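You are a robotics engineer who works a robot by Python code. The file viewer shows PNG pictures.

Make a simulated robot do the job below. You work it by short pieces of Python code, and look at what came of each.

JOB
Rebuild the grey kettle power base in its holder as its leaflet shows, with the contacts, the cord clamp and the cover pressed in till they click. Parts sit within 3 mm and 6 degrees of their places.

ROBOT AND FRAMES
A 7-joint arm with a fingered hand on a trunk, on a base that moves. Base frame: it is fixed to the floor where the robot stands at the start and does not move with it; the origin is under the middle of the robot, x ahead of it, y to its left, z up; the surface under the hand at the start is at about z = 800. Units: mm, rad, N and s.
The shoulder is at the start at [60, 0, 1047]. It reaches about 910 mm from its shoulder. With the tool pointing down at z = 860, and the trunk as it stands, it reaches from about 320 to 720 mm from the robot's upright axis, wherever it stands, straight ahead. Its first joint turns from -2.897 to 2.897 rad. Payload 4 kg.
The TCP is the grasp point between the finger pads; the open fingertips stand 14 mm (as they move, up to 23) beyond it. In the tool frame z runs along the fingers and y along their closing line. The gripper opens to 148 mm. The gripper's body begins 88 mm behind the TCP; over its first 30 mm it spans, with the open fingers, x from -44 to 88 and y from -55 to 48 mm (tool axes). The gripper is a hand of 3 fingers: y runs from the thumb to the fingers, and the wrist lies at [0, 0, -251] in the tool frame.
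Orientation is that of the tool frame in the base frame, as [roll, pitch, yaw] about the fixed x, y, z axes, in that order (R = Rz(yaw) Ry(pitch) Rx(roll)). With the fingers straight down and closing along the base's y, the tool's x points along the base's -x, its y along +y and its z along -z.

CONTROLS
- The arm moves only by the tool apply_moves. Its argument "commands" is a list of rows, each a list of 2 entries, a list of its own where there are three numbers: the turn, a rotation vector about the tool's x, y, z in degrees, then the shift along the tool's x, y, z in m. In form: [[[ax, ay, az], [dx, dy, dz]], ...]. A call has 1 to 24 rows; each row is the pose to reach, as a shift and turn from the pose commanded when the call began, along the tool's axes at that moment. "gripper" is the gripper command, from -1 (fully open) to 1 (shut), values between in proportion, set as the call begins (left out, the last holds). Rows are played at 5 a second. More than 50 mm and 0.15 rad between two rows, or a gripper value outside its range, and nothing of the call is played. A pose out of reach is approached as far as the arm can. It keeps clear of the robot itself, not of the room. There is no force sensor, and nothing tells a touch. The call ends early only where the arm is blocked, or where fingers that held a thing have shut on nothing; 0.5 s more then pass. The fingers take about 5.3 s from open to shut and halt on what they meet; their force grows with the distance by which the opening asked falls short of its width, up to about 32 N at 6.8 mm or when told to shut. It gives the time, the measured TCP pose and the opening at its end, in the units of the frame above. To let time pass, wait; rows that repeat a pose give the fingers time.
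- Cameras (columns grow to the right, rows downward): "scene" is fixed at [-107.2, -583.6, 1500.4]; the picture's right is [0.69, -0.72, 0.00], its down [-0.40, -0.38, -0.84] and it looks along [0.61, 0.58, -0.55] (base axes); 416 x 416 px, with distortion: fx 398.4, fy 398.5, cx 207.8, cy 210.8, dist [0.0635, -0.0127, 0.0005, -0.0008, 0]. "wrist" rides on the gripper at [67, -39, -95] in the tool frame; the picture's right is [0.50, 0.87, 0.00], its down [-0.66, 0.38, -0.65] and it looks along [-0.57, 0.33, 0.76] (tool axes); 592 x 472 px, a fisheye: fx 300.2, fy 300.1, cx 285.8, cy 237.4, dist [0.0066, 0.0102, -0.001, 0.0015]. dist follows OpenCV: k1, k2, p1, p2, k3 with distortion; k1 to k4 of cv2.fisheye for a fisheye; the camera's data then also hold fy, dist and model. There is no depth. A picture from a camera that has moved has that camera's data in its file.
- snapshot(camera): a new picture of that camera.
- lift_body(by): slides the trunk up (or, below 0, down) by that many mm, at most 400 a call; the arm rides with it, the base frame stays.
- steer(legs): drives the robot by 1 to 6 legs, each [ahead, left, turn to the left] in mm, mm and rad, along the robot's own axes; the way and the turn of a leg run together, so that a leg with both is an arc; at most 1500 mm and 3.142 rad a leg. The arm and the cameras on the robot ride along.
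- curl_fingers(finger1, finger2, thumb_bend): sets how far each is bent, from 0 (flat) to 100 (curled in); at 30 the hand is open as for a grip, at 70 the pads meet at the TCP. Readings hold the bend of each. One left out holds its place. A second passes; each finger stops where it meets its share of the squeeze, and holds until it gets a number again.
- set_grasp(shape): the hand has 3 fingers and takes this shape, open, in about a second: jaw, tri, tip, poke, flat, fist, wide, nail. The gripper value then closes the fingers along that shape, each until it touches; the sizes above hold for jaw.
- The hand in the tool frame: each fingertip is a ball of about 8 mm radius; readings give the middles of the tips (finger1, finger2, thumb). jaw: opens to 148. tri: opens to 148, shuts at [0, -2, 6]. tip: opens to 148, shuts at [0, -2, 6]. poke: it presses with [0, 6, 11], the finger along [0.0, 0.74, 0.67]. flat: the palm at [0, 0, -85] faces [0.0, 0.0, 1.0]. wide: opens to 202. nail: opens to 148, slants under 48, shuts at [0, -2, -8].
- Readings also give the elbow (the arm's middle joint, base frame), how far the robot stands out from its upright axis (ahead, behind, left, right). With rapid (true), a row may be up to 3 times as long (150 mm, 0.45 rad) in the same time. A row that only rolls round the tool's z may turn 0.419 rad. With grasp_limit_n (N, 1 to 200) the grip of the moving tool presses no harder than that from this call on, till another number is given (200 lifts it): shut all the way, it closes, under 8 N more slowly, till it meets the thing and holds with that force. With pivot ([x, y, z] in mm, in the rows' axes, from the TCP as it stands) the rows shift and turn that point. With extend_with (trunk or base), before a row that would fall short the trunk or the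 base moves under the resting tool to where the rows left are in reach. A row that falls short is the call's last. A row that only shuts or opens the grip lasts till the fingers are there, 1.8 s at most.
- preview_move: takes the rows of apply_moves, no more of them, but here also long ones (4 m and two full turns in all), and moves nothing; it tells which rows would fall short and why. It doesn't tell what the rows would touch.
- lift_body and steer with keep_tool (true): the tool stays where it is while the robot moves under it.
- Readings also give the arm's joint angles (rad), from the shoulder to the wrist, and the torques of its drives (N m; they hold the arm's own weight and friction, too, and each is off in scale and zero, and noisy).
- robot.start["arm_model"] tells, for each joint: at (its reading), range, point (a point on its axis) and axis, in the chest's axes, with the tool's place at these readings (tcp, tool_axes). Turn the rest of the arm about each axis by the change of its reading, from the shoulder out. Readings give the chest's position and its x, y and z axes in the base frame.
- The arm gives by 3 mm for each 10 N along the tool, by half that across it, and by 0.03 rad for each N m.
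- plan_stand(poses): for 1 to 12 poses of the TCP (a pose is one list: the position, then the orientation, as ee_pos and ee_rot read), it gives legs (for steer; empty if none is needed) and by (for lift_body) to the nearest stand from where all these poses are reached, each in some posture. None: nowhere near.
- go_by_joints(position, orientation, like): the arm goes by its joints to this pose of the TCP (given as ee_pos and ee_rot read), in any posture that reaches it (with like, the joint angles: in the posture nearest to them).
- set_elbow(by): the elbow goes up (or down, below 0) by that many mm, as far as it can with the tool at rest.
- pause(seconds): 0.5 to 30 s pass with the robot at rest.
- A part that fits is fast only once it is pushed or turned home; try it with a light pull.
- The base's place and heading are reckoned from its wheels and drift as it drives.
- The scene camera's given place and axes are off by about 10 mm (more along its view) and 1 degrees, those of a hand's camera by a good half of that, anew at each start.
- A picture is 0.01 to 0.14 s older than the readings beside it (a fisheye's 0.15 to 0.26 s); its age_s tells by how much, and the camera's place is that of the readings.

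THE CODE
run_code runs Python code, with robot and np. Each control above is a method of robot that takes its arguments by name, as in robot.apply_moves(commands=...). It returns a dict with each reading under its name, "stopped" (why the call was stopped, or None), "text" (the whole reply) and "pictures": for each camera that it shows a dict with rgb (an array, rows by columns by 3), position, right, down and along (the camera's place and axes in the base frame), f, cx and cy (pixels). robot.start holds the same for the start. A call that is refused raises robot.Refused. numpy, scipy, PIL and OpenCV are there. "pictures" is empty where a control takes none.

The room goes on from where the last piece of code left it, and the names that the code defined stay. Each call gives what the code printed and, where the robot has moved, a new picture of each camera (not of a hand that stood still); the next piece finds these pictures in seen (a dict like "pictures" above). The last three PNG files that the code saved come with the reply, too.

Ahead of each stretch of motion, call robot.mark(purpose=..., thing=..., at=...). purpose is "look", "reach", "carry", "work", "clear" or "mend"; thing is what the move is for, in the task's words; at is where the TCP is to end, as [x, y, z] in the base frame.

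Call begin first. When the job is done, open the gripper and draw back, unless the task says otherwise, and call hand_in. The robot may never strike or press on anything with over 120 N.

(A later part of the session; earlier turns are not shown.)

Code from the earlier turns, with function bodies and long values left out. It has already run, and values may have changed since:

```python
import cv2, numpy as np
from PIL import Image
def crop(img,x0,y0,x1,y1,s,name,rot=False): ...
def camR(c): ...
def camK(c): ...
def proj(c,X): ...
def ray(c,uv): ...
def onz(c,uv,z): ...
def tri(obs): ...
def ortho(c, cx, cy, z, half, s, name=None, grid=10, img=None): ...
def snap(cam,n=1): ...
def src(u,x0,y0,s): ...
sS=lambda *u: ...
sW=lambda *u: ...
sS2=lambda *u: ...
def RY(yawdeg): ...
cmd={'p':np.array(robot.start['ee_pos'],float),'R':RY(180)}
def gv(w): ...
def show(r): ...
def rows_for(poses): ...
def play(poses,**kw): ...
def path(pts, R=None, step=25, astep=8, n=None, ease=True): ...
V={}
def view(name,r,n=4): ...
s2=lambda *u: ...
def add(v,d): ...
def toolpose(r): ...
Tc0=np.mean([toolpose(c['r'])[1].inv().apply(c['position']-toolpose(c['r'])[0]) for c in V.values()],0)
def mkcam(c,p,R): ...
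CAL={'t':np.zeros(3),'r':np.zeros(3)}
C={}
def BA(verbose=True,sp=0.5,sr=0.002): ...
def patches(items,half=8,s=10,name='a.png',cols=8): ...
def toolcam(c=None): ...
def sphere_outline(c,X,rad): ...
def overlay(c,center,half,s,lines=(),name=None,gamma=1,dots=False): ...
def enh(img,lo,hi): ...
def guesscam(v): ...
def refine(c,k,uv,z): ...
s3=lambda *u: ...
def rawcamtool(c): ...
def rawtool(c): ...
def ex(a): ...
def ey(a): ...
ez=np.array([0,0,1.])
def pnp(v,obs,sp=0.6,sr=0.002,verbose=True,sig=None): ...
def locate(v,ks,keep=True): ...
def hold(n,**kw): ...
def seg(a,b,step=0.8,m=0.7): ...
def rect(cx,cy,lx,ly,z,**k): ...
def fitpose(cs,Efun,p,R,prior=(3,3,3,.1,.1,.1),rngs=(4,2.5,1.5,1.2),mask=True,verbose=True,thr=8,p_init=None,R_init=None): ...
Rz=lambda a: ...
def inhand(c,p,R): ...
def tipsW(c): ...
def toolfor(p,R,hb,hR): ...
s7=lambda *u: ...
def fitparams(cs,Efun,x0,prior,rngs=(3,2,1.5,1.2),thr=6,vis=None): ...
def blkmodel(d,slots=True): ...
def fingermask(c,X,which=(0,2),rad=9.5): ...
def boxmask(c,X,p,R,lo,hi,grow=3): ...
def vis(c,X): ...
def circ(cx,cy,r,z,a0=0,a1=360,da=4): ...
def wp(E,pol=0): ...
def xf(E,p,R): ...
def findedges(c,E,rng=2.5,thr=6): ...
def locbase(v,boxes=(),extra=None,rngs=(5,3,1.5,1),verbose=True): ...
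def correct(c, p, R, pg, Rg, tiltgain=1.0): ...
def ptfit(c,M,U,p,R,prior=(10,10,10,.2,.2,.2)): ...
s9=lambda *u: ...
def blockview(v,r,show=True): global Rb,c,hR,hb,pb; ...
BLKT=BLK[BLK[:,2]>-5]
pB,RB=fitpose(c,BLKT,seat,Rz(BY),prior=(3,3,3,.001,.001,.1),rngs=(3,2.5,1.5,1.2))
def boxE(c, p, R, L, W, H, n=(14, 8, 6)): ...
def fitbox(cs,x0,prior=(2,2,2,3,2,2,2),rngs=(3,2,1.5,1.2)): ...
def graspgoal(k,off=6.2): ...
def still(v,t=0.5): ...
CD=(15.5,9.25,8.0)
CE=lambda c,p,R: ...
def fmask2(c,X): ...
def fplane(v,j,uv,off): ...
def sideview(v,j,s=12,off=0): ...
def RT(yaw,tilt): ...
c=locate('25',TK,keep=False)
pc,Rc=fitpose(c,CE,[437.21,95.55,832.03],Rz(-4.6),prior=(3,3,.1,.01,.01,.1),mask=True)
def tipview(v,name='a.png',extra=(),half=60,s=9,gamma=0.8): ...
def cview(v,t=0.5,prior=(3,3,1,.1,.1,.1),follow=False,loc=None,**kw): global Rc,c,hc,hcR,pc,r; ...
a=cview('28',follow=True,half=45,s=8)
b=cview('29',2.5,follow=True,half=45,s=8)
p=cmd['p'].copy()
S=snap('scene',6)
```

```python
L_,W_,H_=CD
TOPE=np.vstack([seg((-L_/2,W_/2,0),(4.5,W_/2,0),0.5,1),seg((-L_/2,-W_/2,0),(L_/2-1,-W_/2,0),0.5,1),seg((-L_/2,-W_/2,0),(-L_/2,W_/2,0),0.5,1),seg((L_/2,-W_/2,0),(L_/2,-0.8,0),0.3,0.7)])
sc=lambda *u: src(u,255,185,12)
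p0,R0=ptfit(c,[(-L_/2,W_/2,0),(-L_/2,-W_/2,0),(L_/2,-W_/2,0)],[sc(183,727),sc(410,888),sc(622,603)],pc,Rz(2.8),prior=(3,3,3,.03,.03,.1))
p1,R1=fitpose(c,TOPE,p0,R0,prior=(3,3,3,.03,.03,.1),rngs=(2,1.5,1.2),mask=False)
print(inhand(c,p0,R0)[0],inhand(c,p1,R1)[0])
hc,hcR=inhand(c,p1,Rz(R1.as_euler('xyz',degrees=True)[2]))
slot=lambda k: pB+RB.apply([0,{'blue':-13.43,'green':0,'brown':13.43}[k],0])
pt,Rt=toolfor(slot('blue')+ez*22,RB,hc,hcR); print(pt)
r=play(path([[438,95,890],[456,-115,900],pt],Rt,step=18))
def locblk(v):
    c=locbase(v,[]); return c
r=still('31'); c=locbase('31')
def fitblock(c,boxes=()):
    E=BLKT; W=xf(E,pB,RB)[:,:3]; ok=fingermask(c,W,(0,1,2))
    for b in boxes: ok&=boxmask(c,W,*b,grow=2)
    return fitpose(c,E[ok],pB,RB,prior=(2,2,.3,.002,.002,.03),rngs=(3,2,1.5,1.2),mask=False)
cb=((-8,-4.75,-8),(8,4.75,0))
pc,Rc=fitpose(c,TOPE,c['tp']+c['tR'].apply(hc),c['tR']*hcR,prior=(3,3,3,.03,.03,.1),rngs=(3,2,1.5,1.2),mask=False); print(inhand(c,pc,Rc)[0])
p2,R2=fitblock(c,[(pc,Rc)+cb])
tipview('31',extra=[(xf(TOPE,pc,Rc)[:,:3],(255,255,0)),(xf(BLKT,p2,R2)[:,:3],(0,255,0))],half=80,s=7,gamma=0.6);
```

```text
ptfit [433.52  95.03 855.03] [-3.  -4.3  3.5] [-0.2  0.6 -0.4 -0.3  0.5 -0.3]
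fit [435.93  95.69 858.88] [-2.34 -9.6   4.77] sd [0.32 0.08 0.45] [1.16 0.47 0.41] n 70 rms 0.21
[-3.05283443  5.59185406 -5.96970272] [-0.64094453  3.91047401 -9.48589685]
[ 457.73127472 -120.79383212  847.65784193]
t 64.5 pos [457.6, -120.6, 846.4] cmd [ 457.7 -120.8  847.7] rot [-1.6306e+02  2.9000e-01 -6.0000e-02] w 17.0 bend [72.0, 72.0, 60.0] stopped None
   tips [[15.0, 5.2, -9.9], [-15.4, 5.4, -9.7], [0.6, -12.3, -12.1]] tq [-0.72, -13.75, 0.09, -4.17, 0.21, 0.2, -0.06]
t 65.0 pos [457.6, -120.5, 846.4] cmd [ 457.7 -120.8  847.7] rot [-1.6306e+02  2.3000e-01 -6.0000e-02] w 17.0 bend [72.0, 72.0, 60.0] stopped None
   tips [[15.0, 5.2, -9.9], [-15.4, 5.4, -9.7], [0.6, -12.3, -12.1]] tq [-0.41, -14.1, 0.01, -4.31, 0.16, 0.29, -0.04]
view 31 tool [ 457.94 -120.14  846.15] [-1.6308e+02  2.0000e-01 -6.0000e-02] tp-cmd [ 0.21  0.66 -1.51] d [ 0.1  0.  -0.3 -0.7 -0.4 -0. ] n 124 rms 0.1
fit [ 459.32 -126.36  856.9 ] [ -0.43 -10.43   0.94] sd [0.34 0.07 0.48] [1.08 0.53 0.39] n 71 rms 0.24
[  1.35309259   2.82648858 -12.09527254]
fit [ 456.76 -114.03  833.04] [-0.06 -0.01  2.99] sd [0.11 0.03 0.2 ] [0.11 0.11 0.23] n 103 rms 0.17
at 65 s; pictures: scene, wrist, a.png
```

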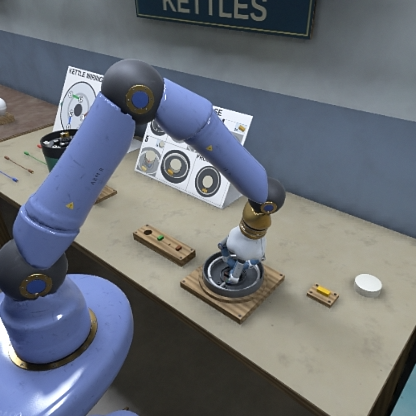

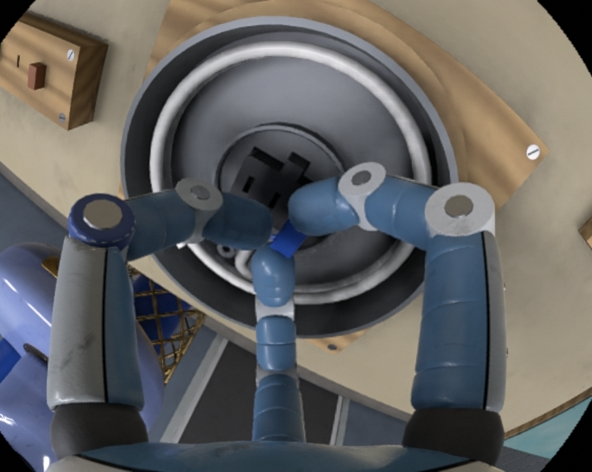

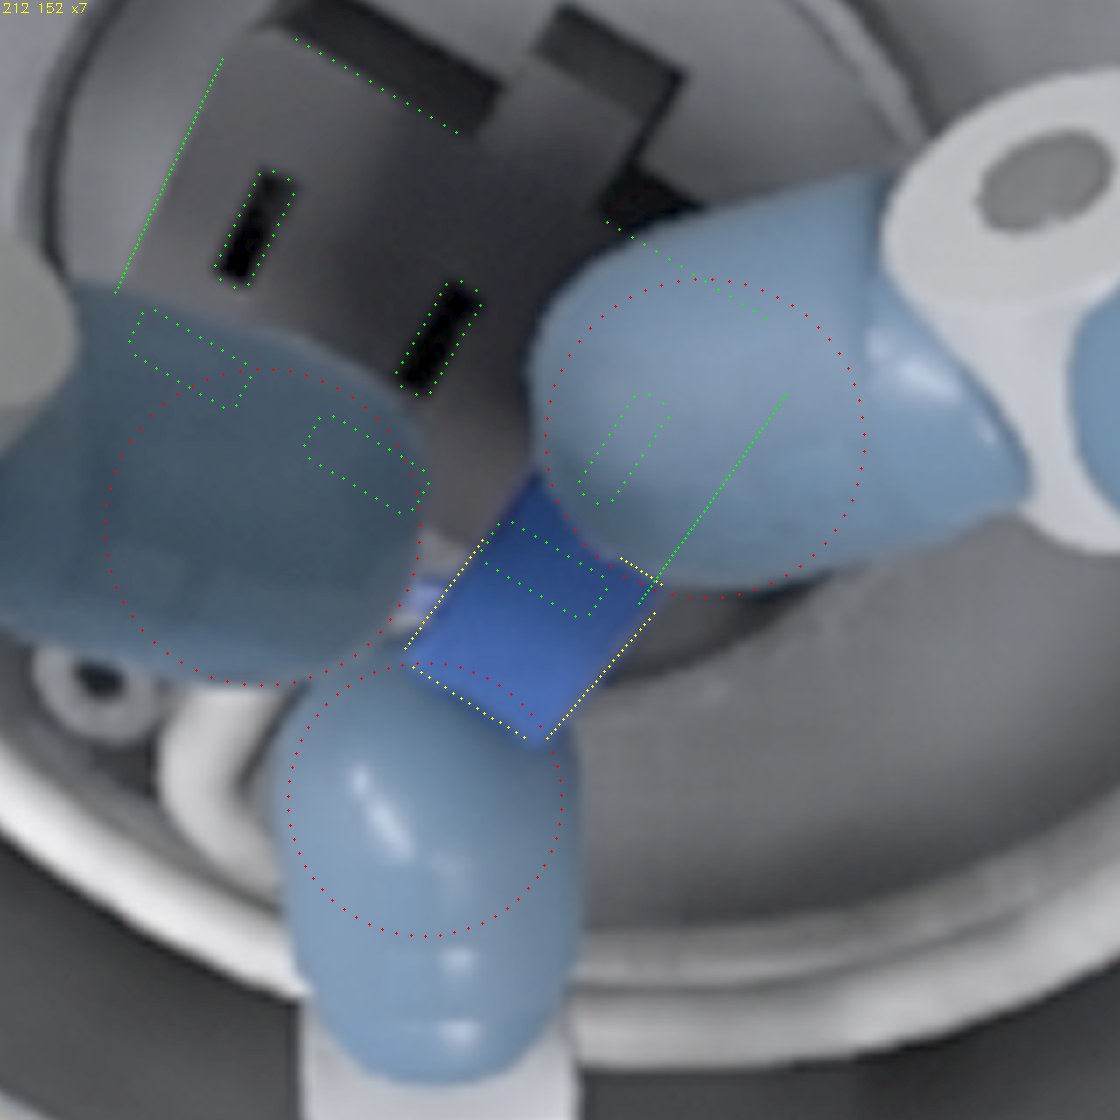

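```python
TOPE=np.vstack([seg((-L_/2,W_/2,0),(5.5,W_/2,0),0.5,1),seg((-L_/2,-W_/2,0),(L_/2-2,-W_/2,0),0.5,1),seg((-L_/2,-W_/2,0),(-L_/2,W_/2,0),0.4,1)])
def heldfit(c,h0,xt=0.2,yaw0=None):
    # level contact, centred between the fingers
    p=c['tp']+c['tR'].apply(h0); ty=c['tR'].as_euler('xyz',degrees=True)[2]
    p,R=fitpose(c,TOPE,p,Rz(ty+1 if yaw0 is None else yaw0),prior=(3,3,.01,.0005,.0005,.1),rngs=(4,3,2,1.5,1.2),mask=False,verbose=False)
    h=c['tR'].inv().apply(p-c['tp']); o=Tc0+CAL['t']; h=o+(h-o)*(xt-o[0])/(h[0]-o[0])
    p=c['tp']+c['tR'].apply(h); print('held',p.round(2),'yaw',R.as_euler('xyz',degrees=True)[2].round(2),'rel',(R.as_euler('xyz',degrees=True)[2]-ty).round(2),'in tool',h.round(2))
    return p,R,h
ims=[]
for v in ['27','29','30','31']:
    p_,R_,h_=heldfit(C[v],[0.2,3.8,-9.2])
    ims.append(ortho(C[v],p_[0],p_[1],p_[2],11,16,None,2,enh(V[v]['rgb'],0,170)))
Image.fromarray(np.hstack(ims)).save('a.png')
S=snap('scene',6); crop(S['rgb'],205,240,265,300,16,'b.png')
```

```text
held [436.95  96.82 832.59] yaw 2.39 rel 0.56 in tool [ 0.2   5.1  -8.88]
held [436.5   96.55 836.41] yaw 4.06 rel 2.17 in tool [ 0.2   4.54 -8.65]
held [436.77  95.66 858.42] yaw 3.29 rel 1.41 in tool [ 0.2   4.09 -9.07]
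held [ 458.16 -126.76  853.69] yaw 1.21 rel 1.27 in tool [ 0.2   4.14 -9.14]
at 65 s; pictures: a.png, b.png
```

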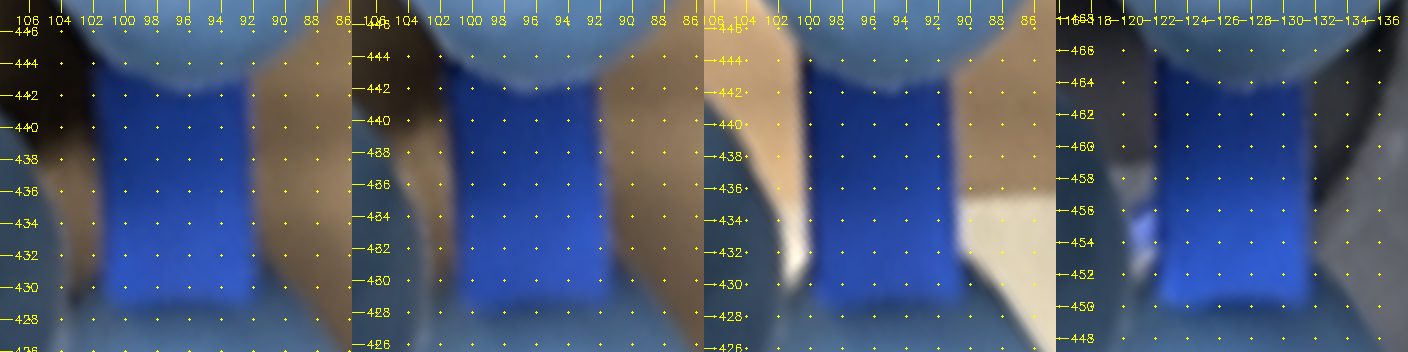

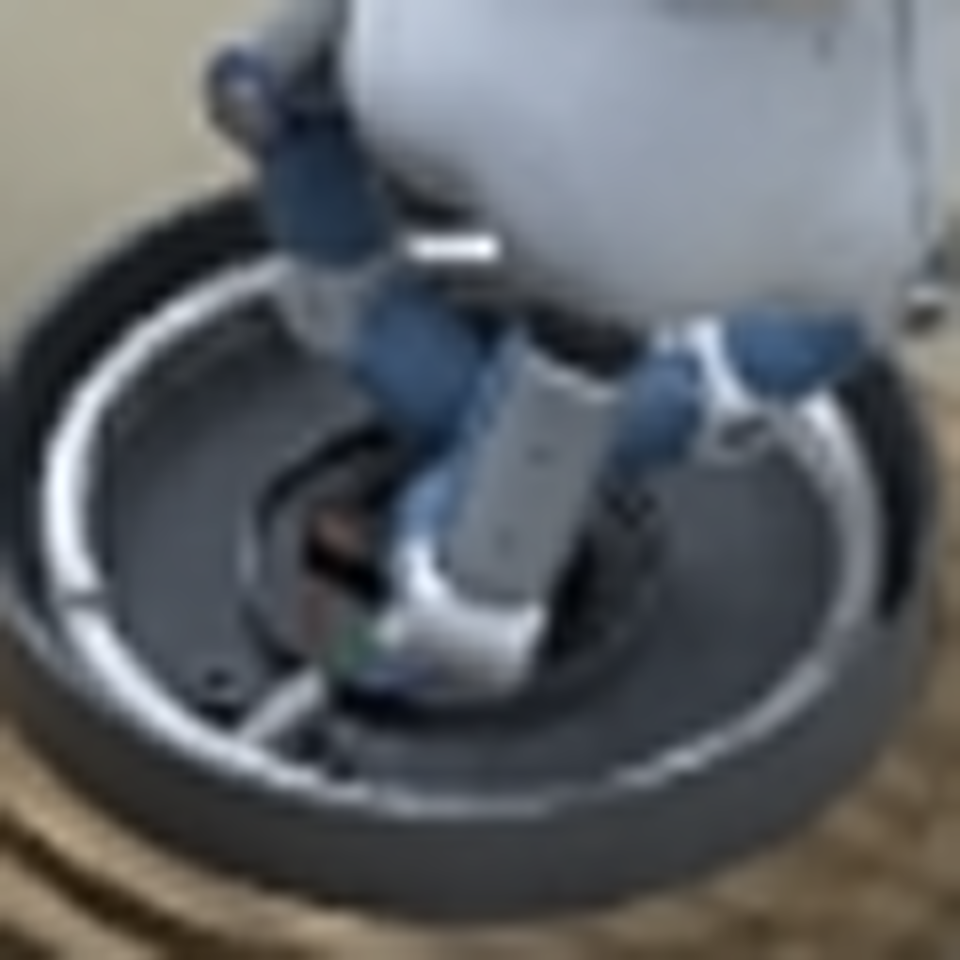

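```python
pB=np.array([456.7,-114.1,833.2]); RB=Rz(2.8)
def insview(v,k,xt=0.2,pic=True):
    global c,pc,Rc,hc,r,sl
    r=still(v); c=locbase(v)
    pc,Rc,hc=heldfit(c,hc,xt)
    p2,R2=fitblock(c,[(pc,Rc)+cb]+[(slot(j)+ez*8,RB)+cb for j in placed])
    sl=slot(k)
    print('  rel to slot',RB.inv().apply(pc-sl).round(2))
    if pic: return tipview(v,extra=[(xf(TOPE,pc,Rc)[:,:3],(255,255,0)),(xf(BLKT,pB,RB)[:,:3],(0,255,0))],half=70,s=6,gamma=0.6)
placed=[]
pc,Rc,hc=heldfit(c,[0.2,4.1,-9.1])
aim=lambda k,h,dy=0.6,dx=0: slot(k)+RB.apply([dx,dy,8+h])
pt,Rt=correct(c,pc,Rc,aim('blue',9.0),RB)
r=play([(pt+ez*2,Rt),(pt,Rt)])
insview('32','blue');
```

```text
held [ 458.16 -126.75  853.71] yaw 1.31 rel 1.37 in tool [ 0.2   4.13 -9.16]
t 65.6 pos [456.2, -120.7, 843.3] cmd [ 456.7 -121.   844.1] rot [-163.06    0.17    1.38] w 17.0 bend [72.0, 72.0, 60.0] stopped None
   tips [[15.0, 5.2, -9.9], [-15.4, 5.4, -9.7], [0.6, -12.3, -12.1]] tq [-0.24, -14.41, 0.02, -4.06, 0.21, 0.22, -0.05]
t 66.1 pos [456.2, -120.8, 843.4] cmd [ 456.7 -121.   844.1] rot [-163.06    0.17    1.38] w 17.0 bend [72.0, 72.0, 60.0] stopped None
   tips [[15.0, 5.2, -9.9], [-15.4, 5.4, -9.7], [0.6, -12.3, -12.1]] tq [-0.38, -13.79, 0.01, -4.3, 0.16, 0.28, -0.05]
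view 32 tool [ 456.53 -120.11  843.13] [-163.11    0.17    1.39] tp-cmd [-0.2   0.85 -1.02] d [ 0.3  0.4 -0.4 -0.9  0.  -0. ] n 124 rms 0.1
held [ 456.92 -126.97  850.59] yaw 0.8 rel -0.58 in tool [ 0.2   4.4  -9.14]
fit [ 456.65 -114.01  832.91] [-0.03 -0.    2.9 ] sd [0.11 0.03 0.2 ] [0.11 0.11 0.22] n 104 rms 0.19
  rel to slot [-0.41  0.57 17.39]
at 66 s; pictures: scene, wrist, a.png
```

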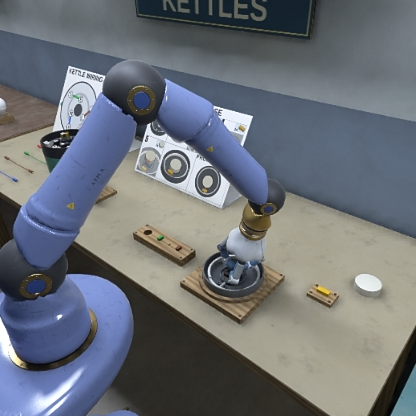

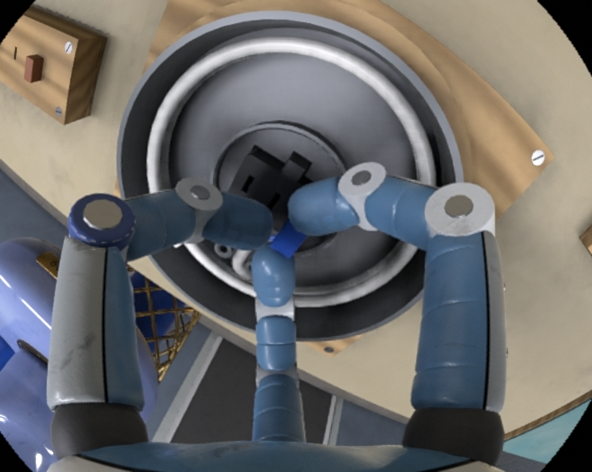

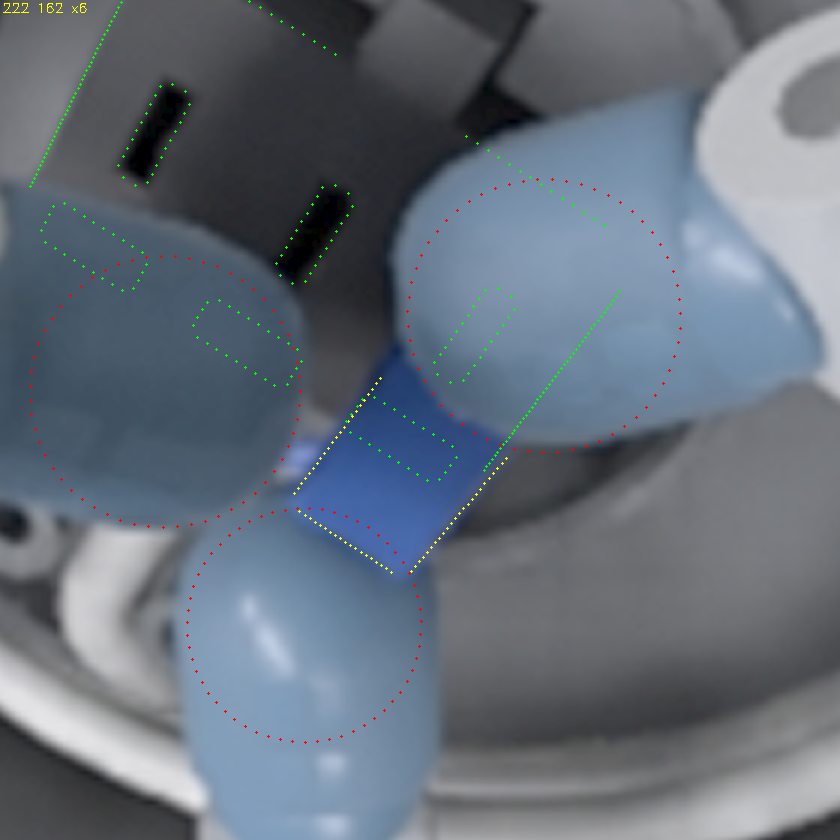

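```python
def load(r,ref=-4.25): return (r['joint torques'][3]-ref)/0.30
ims=[]
for i,d in enumerate([[0.3,0,-2.5],[0,0,-2.0],[0,0,-2.0]]):
    r=play([(cmd['p']+d,cmd['R'])])
    ims.append(insview('33_%d'%i,'blue')); print('load',round(load(r),1))
    if load(r)>2.0 or (c['tp']-cmd['p'])[2]>-0.3: break
Image.fromarray(np.hstack([a[200:680,200:680] for a in ims])).save('a.png')
```

```text
t 66.7 pos [457.1, -121.2, 840.7] cmd [ 457.  -121.   841.6] rot [-163.06    0.17    1.38] w 17.0 bend [72.0, 72.0, 60.0] stopped None
   tips [[15.0, 5.2, -9.9], [-15.4, 5.4, -9.7], [0.6, -12.3, -12.1]] tq [-0.38, -13.81, 0.0, -4.08, 0.17, 0.24, -0.07]
t 67.2 pos [457.1, -121.2, 840.6] cmd [ 457.  -121.   841.6] rot [-163.06    0.17    1.38] w 17.0 bend [72.0, 72.0, 60.0] stopped None
   tips [[15.0, 5.2, -9.9], [-15.4, 5.4, -9.7], [0.6, -12.3, -12.1]] tq [-0.4, -13.98, -0.03, -4.24, 0.15, 0.29, -0.06]
view 33_0 tool [ 456.6  -120.09  840.17] [-163.1     0.19    1.36] tp-cmd [-0.43  0.87 -1.47] d [-0.4  0.8 -0.4 -0.9 -0.1 -0. ] n 132 rms 0.11
held [ 456.99 -126.97  847.68] yaw 1.34 rel -0.02 in tool [ 0.2   4.4  -9.18]
fit [ 456.48 -114.04  832.99] [-0.02 -0.01  2.28] sd [0.13 0.03 0.21] [0.11 0.11 0.26] n 88 rms 0.17
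  rel to slot [-0.34  0.56 14.48]
load 0.0
t 67.7 pos [455.2, -121.6, 837.8] cmd [ 457.  -121.   839.6] rot [-163.06    0.17    1.38] w 17.0 bend [72.0, 72.0, 60.0] stopped None
   tips [[15.0, 5.2, -9.9], [-15.4, 5.4, -9.7], [0.6, -12.3, -12.1]] tq [-0.29, -13.81, -0.07, -4.1, 0.12, 0.25, -0.06]
t 68.2 pos [455.2, -121.6, 837.8] cmd [ 457.  -121.   839.6] rot [-163.06    0.17    1.38] w 17.0 bend [72.0, 72.0, 60.0] stopped None
   tips [[15.0, 5.2, -9.9], [-15.4, 5.4, -9.7], [0.6, -12.3, -12.1]] tq [-0.36, -14.04, -0.16, -4.2, 0.11, 0.34, -0.06]
view 33_1 tool [ 456.23 -120.7   837.93] [-163.1     0.18    1.35] tp-cmd [-0.8   0.26 -1.72] d [ 1.   0.6 -0.1 -0.9  0.1 -0.1] n 138 rms 0.13
held [ 456.62 -127.62  845.4 ] yaw 1.53 rel 0.18 in tool [ 0.2   4.45 -9.16]
fit [ 456.25 -114.11  832.94] [-0.02 -0.    2.5 ] sd [0.13 0.04 0.22] [0.11 0.11 0.26] n 78 rms 0.2
  rel to slot [-0.74 -0.07 12.2 ]
load 0.2
t 68.9 pos [457.8, -120.4, 837.0] cmd [ 457.  -121.   837.6] rot [-163.06    0.29    1.38] w 17.0 bend [72.0, 72.0, 60.0] stopped None
   tips [[15.0, 5.2, -9.9], [-15.4, 5.4, -9.7], [0.6, -12.3, -12.1]] tq [0.13, -13.98, -0.16, -4.51, 0.13, 0.37, -0.09]
t 69.6 pos [457.7, -120.9, 837.1] cmd [ 457.  -121.   837.6] rot [-163.06    0.17    1.38] w 17.0 bend [72.0, 72.0, 60.0] stopped None
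   tips [[15.0, 5.2, -9.9], [-15.4, 5.4, -9.7], [0.6, -12.3, -12.1]] tq [-0.41, -14.07, -0.02, -4.27, 0.17, 0.28, -0.04]
view 33_2 tool [ 457.36 -120.94  836.06] [-163.1     0.17    1.38] tp-cmd [ 0.33  0.02 -1.59] d [-0.4 -0.4 -1.1 -0.8 -0.1  0.2] n 141 rms 0.14
held [ 457.74 -127.57  843.74] yaw 1.51 rel 0.13 in tool [ 0.2   4.11 -9.28]
fit [ 456.78 -114.35  833.11] [-0.01 -0.    2.46] sd [0.16 0.05 0.27] [0.11 0.11 0.31] n 56 rms 0.12
  rel to slot [ 0.38 -0.07 10.54]
load -0.1
at 70 s; pictures: scene, wrist, a.png
```

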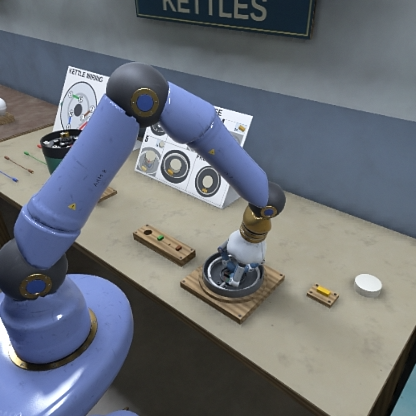

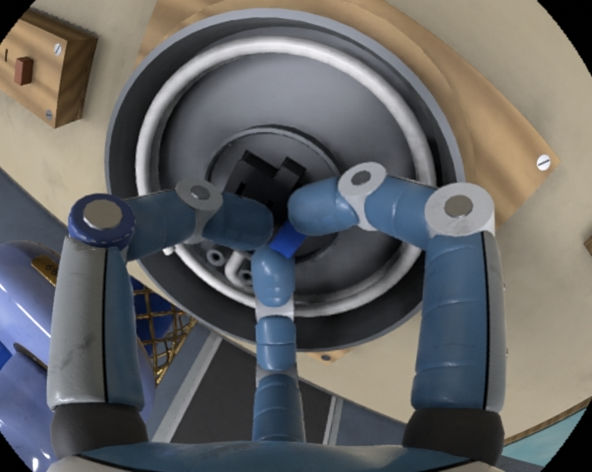

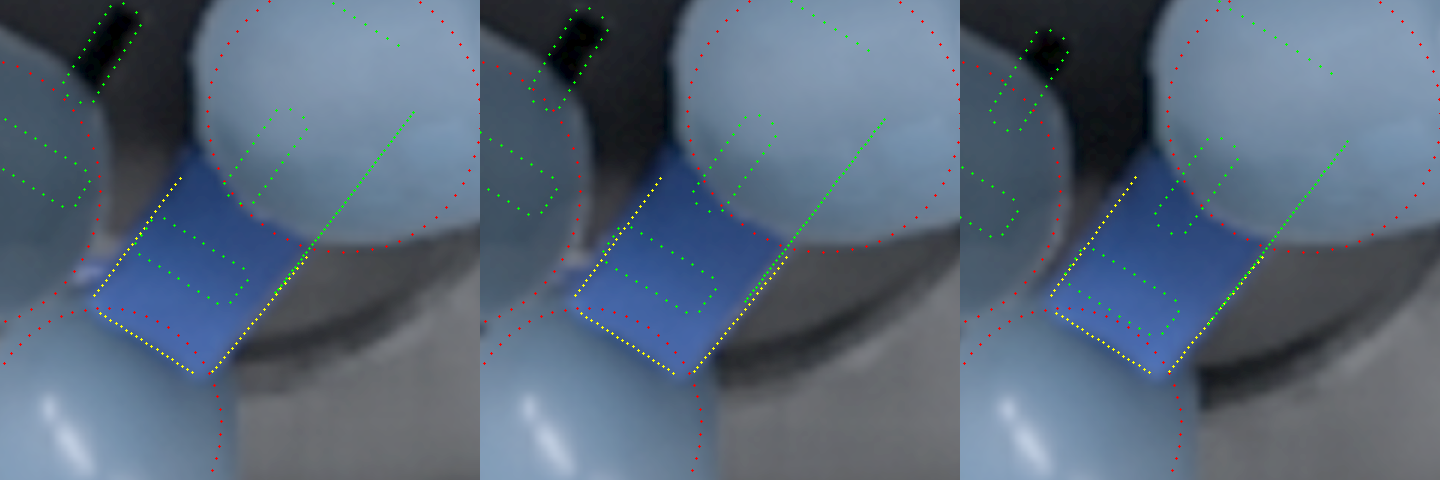

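```python
robot.mark(purpose='work',thing='blue contact',at=[457,-121,833])
ims=[]
for i,d in enumerate([[0,0,-2.0],[0,0,-2.0]]):
    r=play([(cmd['p']+d,cmd['R'])])
    ims.append(insview('34_%d'%i,'blue')); print('load',round(load(r),1))
    if load(r)>6.0: break
Image.fromarray(np.hstack([a[200:680,200:680] for a in ims])).save('a.png')
```

```text
t 70.2 pos [457.1, -121.3, 834.8] cmd [ 457.  -121.   835.6] rot [-163.06    0.17    1.38] w 17.0 bend [72.0, 72.0, 60.0] stopped None
   tips [[16.4, 4.1, -10.0], [-15.4, 5.4, -9.7], [0.6, -12.3, -12.1]] tq [-0.76, -13.21, 0.3, -4.12, 0.24, 0.12, -0.05]
t 70.9 pos [457.1, -121.2, 834.5] cmd [ 457.  -121.   835.6] rot [-163.06    0.17    1.38] w 17.0 bend [72.0, 72.0, 60.0] stopped None
   tips [[16.4, 4.1, -10.0], [-15.4, 5.4, -9.7], [0.6, -12.3, -12.1]] tq [-0.52, -14.08, 0.28, -4.31, 0.27, 0.2, -0.06]
view 34_0 tool [ 457.83 -120.38  834.23] [-163.1     0.18    1.38] tp-cmd [ 0.8   0.58 -1.41] d [ 0.5  0.5 -0.5 -0.8 -0.4  0.1] n 150 rms 0.17
held [ 458.23 -127.36  842.03] yaw 1.51 rel 0.13 in tool [ 0.2   4.41 -9.49]
fit [ 457.3  -113.66  833.08] [-0.01 -0.    2.51] sd [0.2  0.06 0.28] [0.11 0.11 0.52] n 45 rms 0.16
  rel to slot [0.88 0.12 8.83]
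load -0.2
t 71.3 pos [457.1, -121.3, 834.3] cmd [ 457.  -121.   833.6] rot [-163.06    0.17    1.38] w 17.1 bend [72.0, 72.0, 60.0] stopped None
   tips [[16.4, 4.1, -10.0], [-15.4, 5.4, -9.7], [0.6, -12.3, -12.1]] tq [-0.2, -12.32, 0.42, -3.81, 0.23, 0.1, -0.09]
t 71.8 pos [457.1, -121.4, 834.3] cmd [ 457.  -121.   833.6] rot [-163.12    0.17    1.38] w 17.1 bend [72.0, 72.0, 60.0] stopped None
   tips [[16.4, 4.1, -10.0], [-15.4, 5.4, -9.7], [0.6, -12.3, -12.1]] tq [-0.57, -13.18, 0.32, -3.78, 0.16, 0.14, -0.05]
view 34_1 tool [ 457.83 -120.57  833.97] [-1.6314e+02  1.6000e-01  1.4000e+00] tp-cmd [0.8  0.4  0.33] d [ 0.5  0.5 -0.5 -0.5 -0.6  0.3] n 153 rms 0.17
held [ 458.22 -127.37  841.95] yaw 1.47 rel 0.07 in tool [ 0.2   4.2  -9.61]
fit [ 457.21 -113.66  833.15] [-0.01  0.    2.05] sd [0.2  0.06 0.28] [0.11 0.11 0.49] n 47 rms 0.19
  rel to slot [0.87 0.1  8.75]
load 1.6
at 72 s; pictures: scene, wrist, a.png
```

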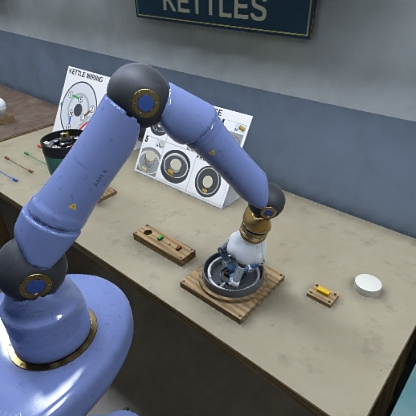

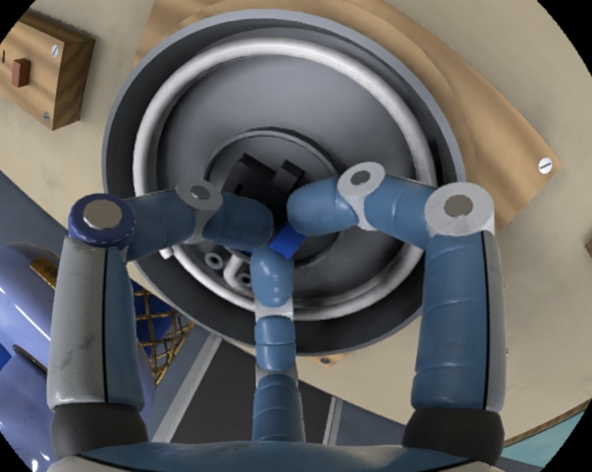

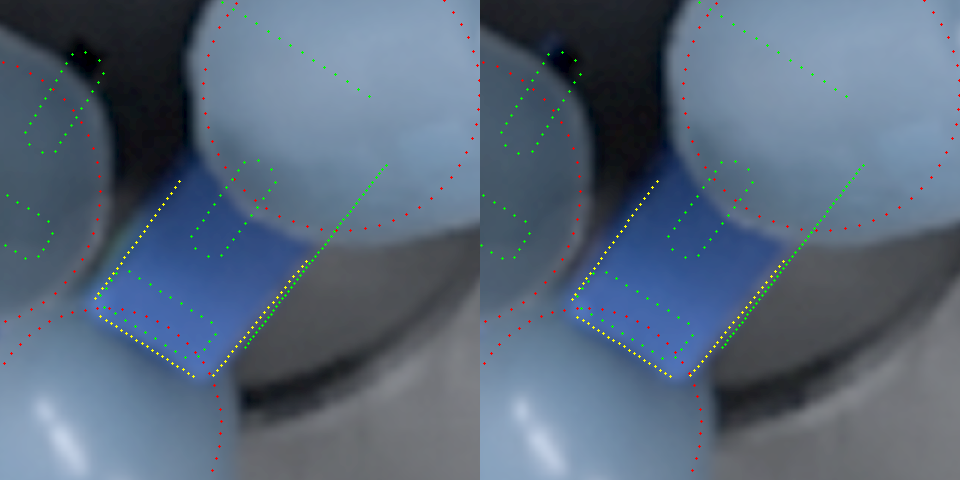

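```python
p=cmd['p'].copy()
r=play([(p+[-0.3,0,-2],cmd['R']),(p+[-0.3,0,-4.5],cmd['R'])])
a=insview('35','blue'); print('load',round(load(r),1))
r=play([(p+[-0.3,0,-1],cmd['R']),(p+[-0.3,0,2],cmd['R']),(p+[-0.3,0,3.8],cmd['R'])])
b=insview('36','blue'); print('load',round(load(r),1))
Image.fromarray(np.hstack([a[200:680,200:680] for a in (a,b)])).save('a.png')
```

```text
t 72.5 pos [458.1, -122.6, 832.5] cmd [ 456.7 -121.   829.1] rot [-1.6329e+02 -1.1000e-01  1.2000e+00] w 17.6 bend [73.0, 73.0, 60.0] stopped None
   tips [[15.0, 3.3, -11.3], [-14.7, 2.6, -10.9], [0.6, -12.3, -12.1]] tq [-1.33, -9.55, 0.67, -1.06, -0.07, 0.2, -0.04]
t 73.0 pos [458.1, -122.6, 832.5] cmd [ 456.7 -121.   829.1] rot [-1.6341e+02 -1.1000e-01  1.2000e+00] w 17.9 bend [73.0, 73.0, 60.0] stopped None
   tips [[15.0, 3.3, -11.3], [-14.7, 2.6, -10.9], [0.6, -12.3, -12.1]] tq [-1.29, -9.37, 0.77, -1.21, -0.01, 0.21, -0.04]
view 35 tool [ 457.74 -121.8   832.15] [-1.6337e+02 -4.0000e-02  1.1700e+00] tp-cmd [ 1.01 -0.83  3.01] d [-0.2  0.5 -0.6 -0.3  0.7 -0.5] n 143 rms 0.15
held [ 458.05 -127.37  842.38] yaw 1.7 rel 0.53 in tool [  0.2    2.42 -11.4 ]
fit [ 457.51 -113.66  833.21] [ 0.01 -0.    2.96] sd [0.18 0.06 0.28] [0.11 0.11 0.37] n 41 rms 0.14
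  rel to slot [0.7  0.11 9.18]
load 10.1
t 73.9 pos [455.8, -119.8, 836.0] cmd [ 456.7 -121.   837.4] rot [-163.18    0.23    1.26] w 17.0 bend [72.0, 72.0, 60.0] stopped None
   tips [[14.9, 4.0, -9.8], [-15.1, 5.1, -9.8], [0.6, -12.3, -12.1]] tq [-0.42, -13.86, -0.15, -4.19, 0.15, 0.45, -0.05]
t 74.4 pos [455.8, -119.9, 836.0] cmd [ 456.7 -121.   837.4] rot [-163.06    0.23    1.26] w 17.0 bend [72.0, 72.0, 60.0] stopped None
   tips [[14.9, 4.0, -9.8], [-15.1, 5.1, -9.8], [0.6, -12.3, -12.1]] tq [-0.5, -13.68, 0.04, -4.19, 0.13, 0.33, -0.03]
view 36 tool [ 456.77 -120.2   836.03] [-163.12    0.2     1.27] tp-cmd [ 0.05  0.77 -1.41] d [ 0.7 -0.4 -0.1 -1.2 -0.4 -0.1] n 137 rms 0.13
held [ 457.15 -126.85  843.44] yaw 0.39 rel -0.88 in tool [ 0.2   4.22 -9.02]
fit [ 455.85 -113.32  833.16] [-0.01  0.01  1.6 ] sd [0.16 0.05 0.25] [0.11 0.11 0.38] n 57 rms 0.12
  rel to slot [-0.18  0.67 10.24]
load 0.2
at 74 s; pictures: scene, wrist, a.png
```

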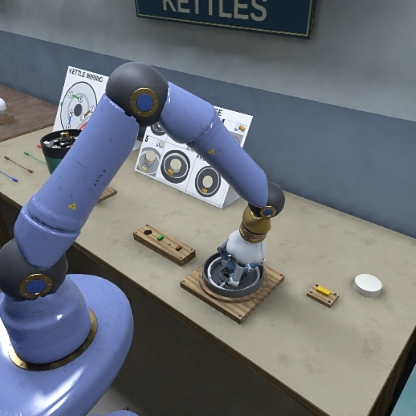

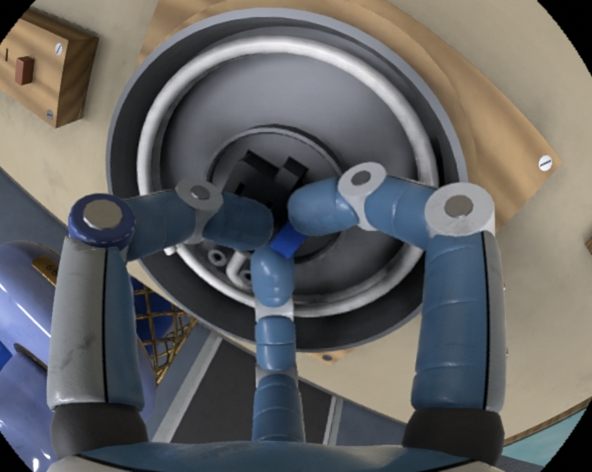

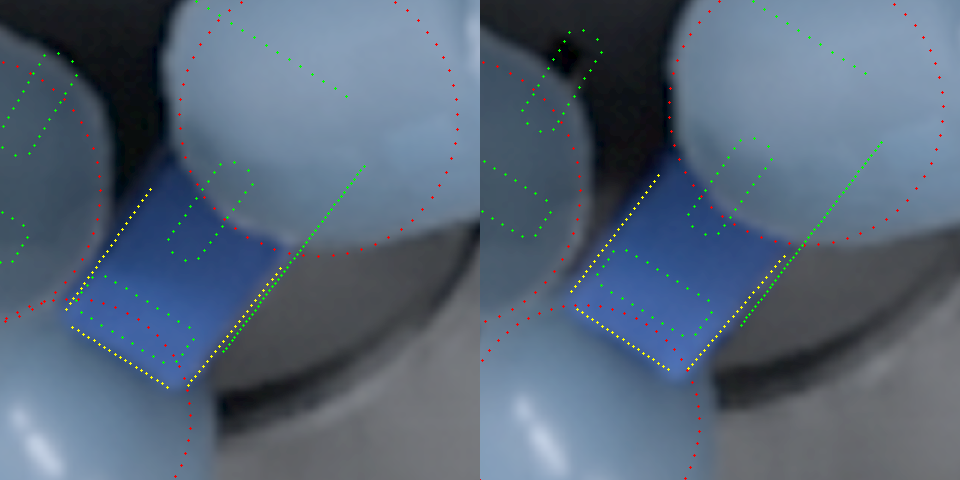

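```python
vs=['32','33_2','35','36']
ims=[ortho(C[v],463,-110,833.6,22,14,None,5,enh(V[v]['rgb'],0,120)) for v in vs]
Image.fromarray(np.vstack([np.hstack(ims[:2]),np.hstack(ims[2:])])).save('a.png')
```

```text
at 74 s; pictures: a.png
```

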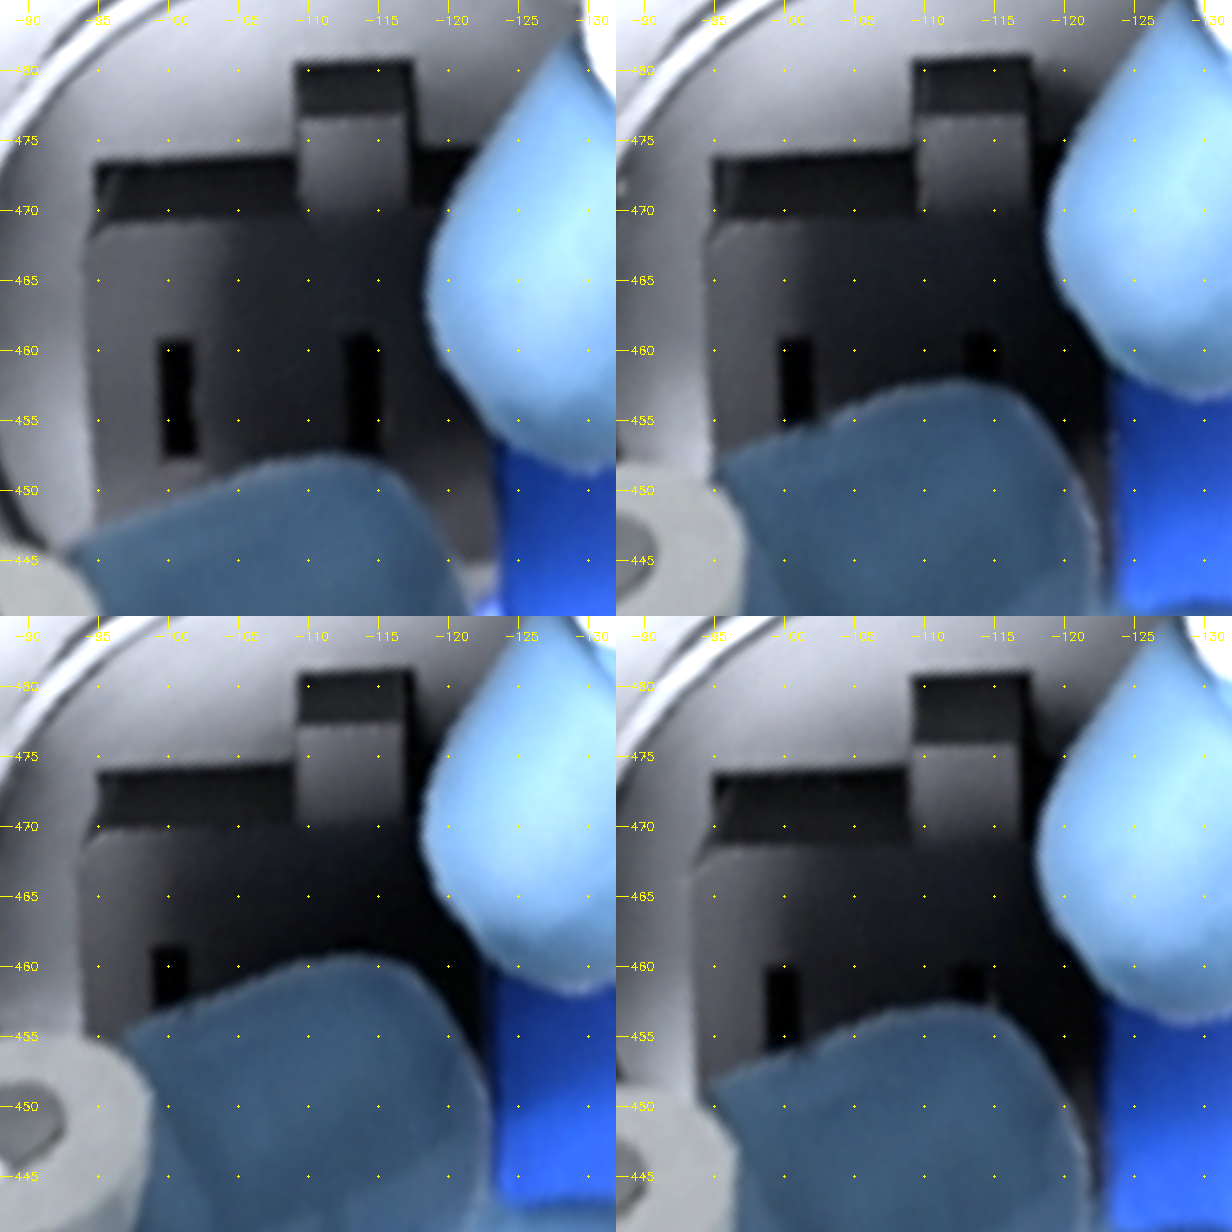

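```python
r=play([(cmd['p']+[0,0,1.6],cmd['R'])])
b=insview('37','blue'); print('load',round(load(r),1))
ims=[ortho(C[v],461,-112,833.6,24,13,None,5,enh(V[v]['rgb'],0,120)) for v in ['36','37']]
Image.fromarray(np.hstack(ims)).save('a.png')
```

```text
t 74.9 pos [454.8, -119.2, 837.7] cmd [ 456.7 -121.   839. ] rot [-163.06    0.23    1.26] w 17.0 bend [72.0, 72.0, 60.0] stopped None
   tips [[14.8, 4.9, -9.6], [-15.1, 5.1, -9.8], [0.6, -12.3, -12.1]] tq [-0.6, -14.08, -0.07, -4.41, 0.18, 0.33, -0.01]
t 75.4 pos [454.9, -119.2, 837.5] cmd [ 456.7 -121.   839. ] rot [-163.06    0.23    1.26] w 17.0 bend [72.0, 72.0, 60.0] stopped None
   tips [[14.8, 4.9, -9.6], [-15.1, 5.1, -9.8], [0.6, -12.3, -12.1]] tq [-0.43, -13.84, -0.01, -4.19, 0.17, 0.29, -0.06]
view 37 tool [ 456.89 -120.24  837.8 ] [-163.13    0.21    1.3 ] tp-cmd [ 0.16  0.72 -1.24] d [ 1.5 -0.9  0.1 -1.  -0.4  0.1] n 136 rms 0.11
held [ 457.27 -127.05  845.6 ] yaw 1.48 rel 0.18 in tool [ 0.2   4.26 -9.44]
fit [ 455.07 -113.05  833.33] [-0.    0.    1.86] sd [0.17 0.05 0.27] [0.11 0.11 0.3 ] n 60 rms 0.16
  rel to slot [-0.06  0.46 12.4 ]
load 0.2
at 75 s; pictures: scene, wrist, a.png
```

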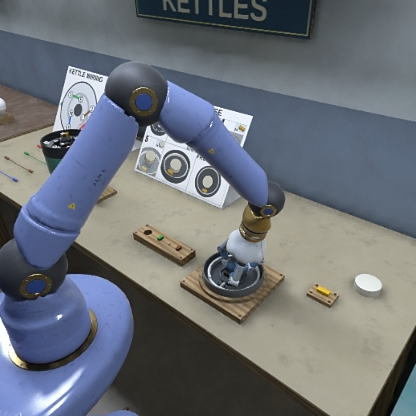

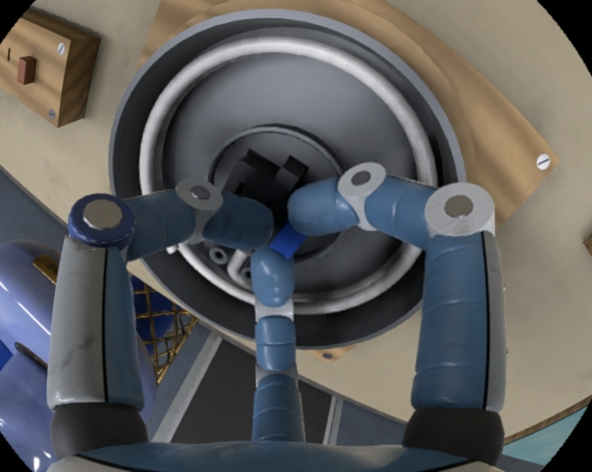

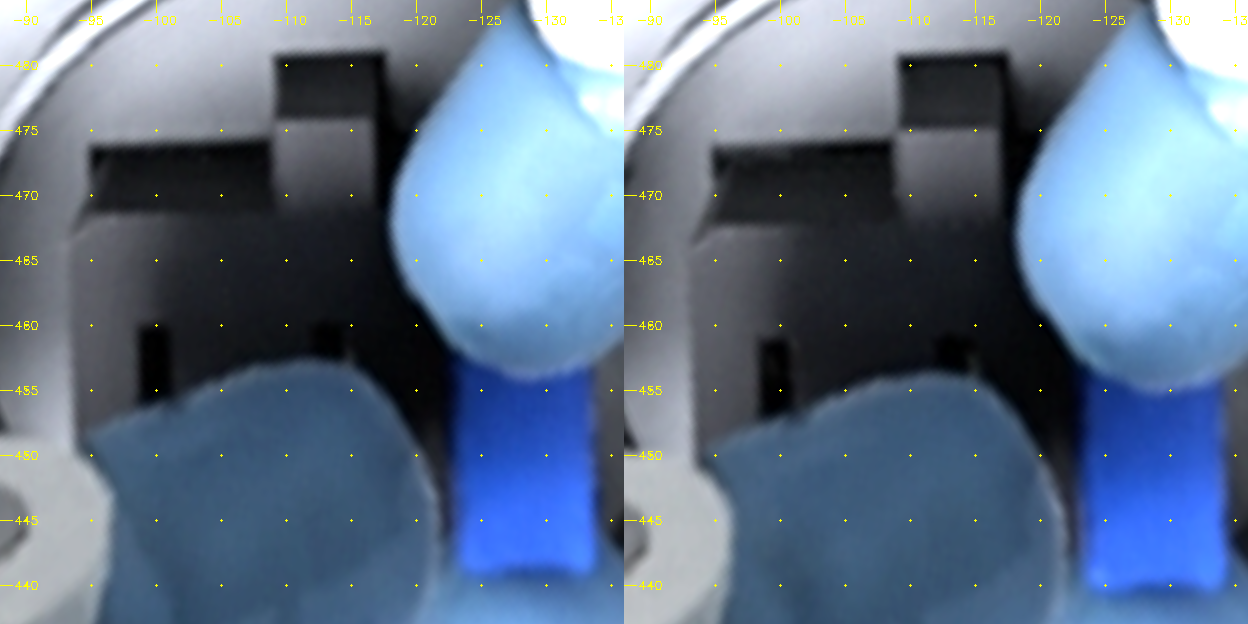

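```python
p=cmd['p'].copy()
r=play([(np.array([456.7,-121.3,836.5]),cmd['R']),(np.array([456.7,-121.4,834.7]),cmd['R'])])
robot.mark(purpose='clear',thing='blue contact',at=[456.7,-121.4,850])
r=play([(cmd['p']+ez*h,cmd['R']) for h in (0.3,0.8,1.5,3,8,15)],gripper=gv(27))
r=still('38'); c=locbase('38')
placed=['blue']
p2,R2=fitblock(c,[(slot('blue')+ez*8.5,RB)+cb])
x=fitbox([c],list(slot('blue')+ez*8.5)+[2.8]+list(CD),prior=(2,2,.1,3,.1,.1,.1))
tipview('38',extra=[(xf(BLKT,p2,R2)[:,:3],(0,255,0))],half=80,s=7,gamma=0.6);
```

```text
t 76.1 pos [456.7, -122.0, 834.8] cmd [ 456.7 -121.4  834.7] rot [-163.06    0.23    1.26] w 17.0 bend [72.0, 72.0, 60.0] stopped None
   tips [[15.4, 3.4, -9.3], [-15.1, 5.1, -9.8], [0.6, -12.3, -12.1]] tq [-0.48, -13.68, 0.11, -3.47, 0.08, 0.25, -0.04]
t 78.3 pos [457.9, -121.3, 848.3] cmd [ 456.7 -121.4  849.7] rot [-163.06    0.23    1.26] w 28.4 bend [67.0, 68.0, 56.0] stopped None
   tips [[19.4, 11.0, -8.4], [-19.6, 11.1, -8.3], [-0.2, -22.6, -8.1]] tq [-0.45, -13.27, 0.04, -4.63, 0.13, 0.36, -0.01]
t 78.8 pos [458.0, -121.3, 848.1] cmd [ 456.7 -121.4  849.7] rot [-163.06    0.23    1.26] w 28.4 bend [67.0, 68.0, 56.0] stopped None
   tips [[19.4, 11.0, -8.4], [-19.6, 11.1, -8.3], [-0.2, -22.6, -8.1]] tq [-0.4, -13.77, 0.06, -4.43, 0.17, 0.3, -0.07]
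view 38 tool [ 457.26 -121.45  849.05] [-163.08    0.19    1.37] tp-cmd [ 0.56 -0.05 -0.65] d [-0.7 -0.3  0.6 -0.4 -0.1  1.7] n 177 rms 0.19
fit [ 457.19 -114.56  832.79] [-0.02 -0.07  2.75] sd [0.1  0.03 0.17] [0.11 0.11 0.16] n 138 rms 0.19
box [ 457.56 -127.93  841.72    3.44   15.51    9.43    8.  ] rms 0.2 46
at 79 s; pictures: scene, wrist, a.png
```

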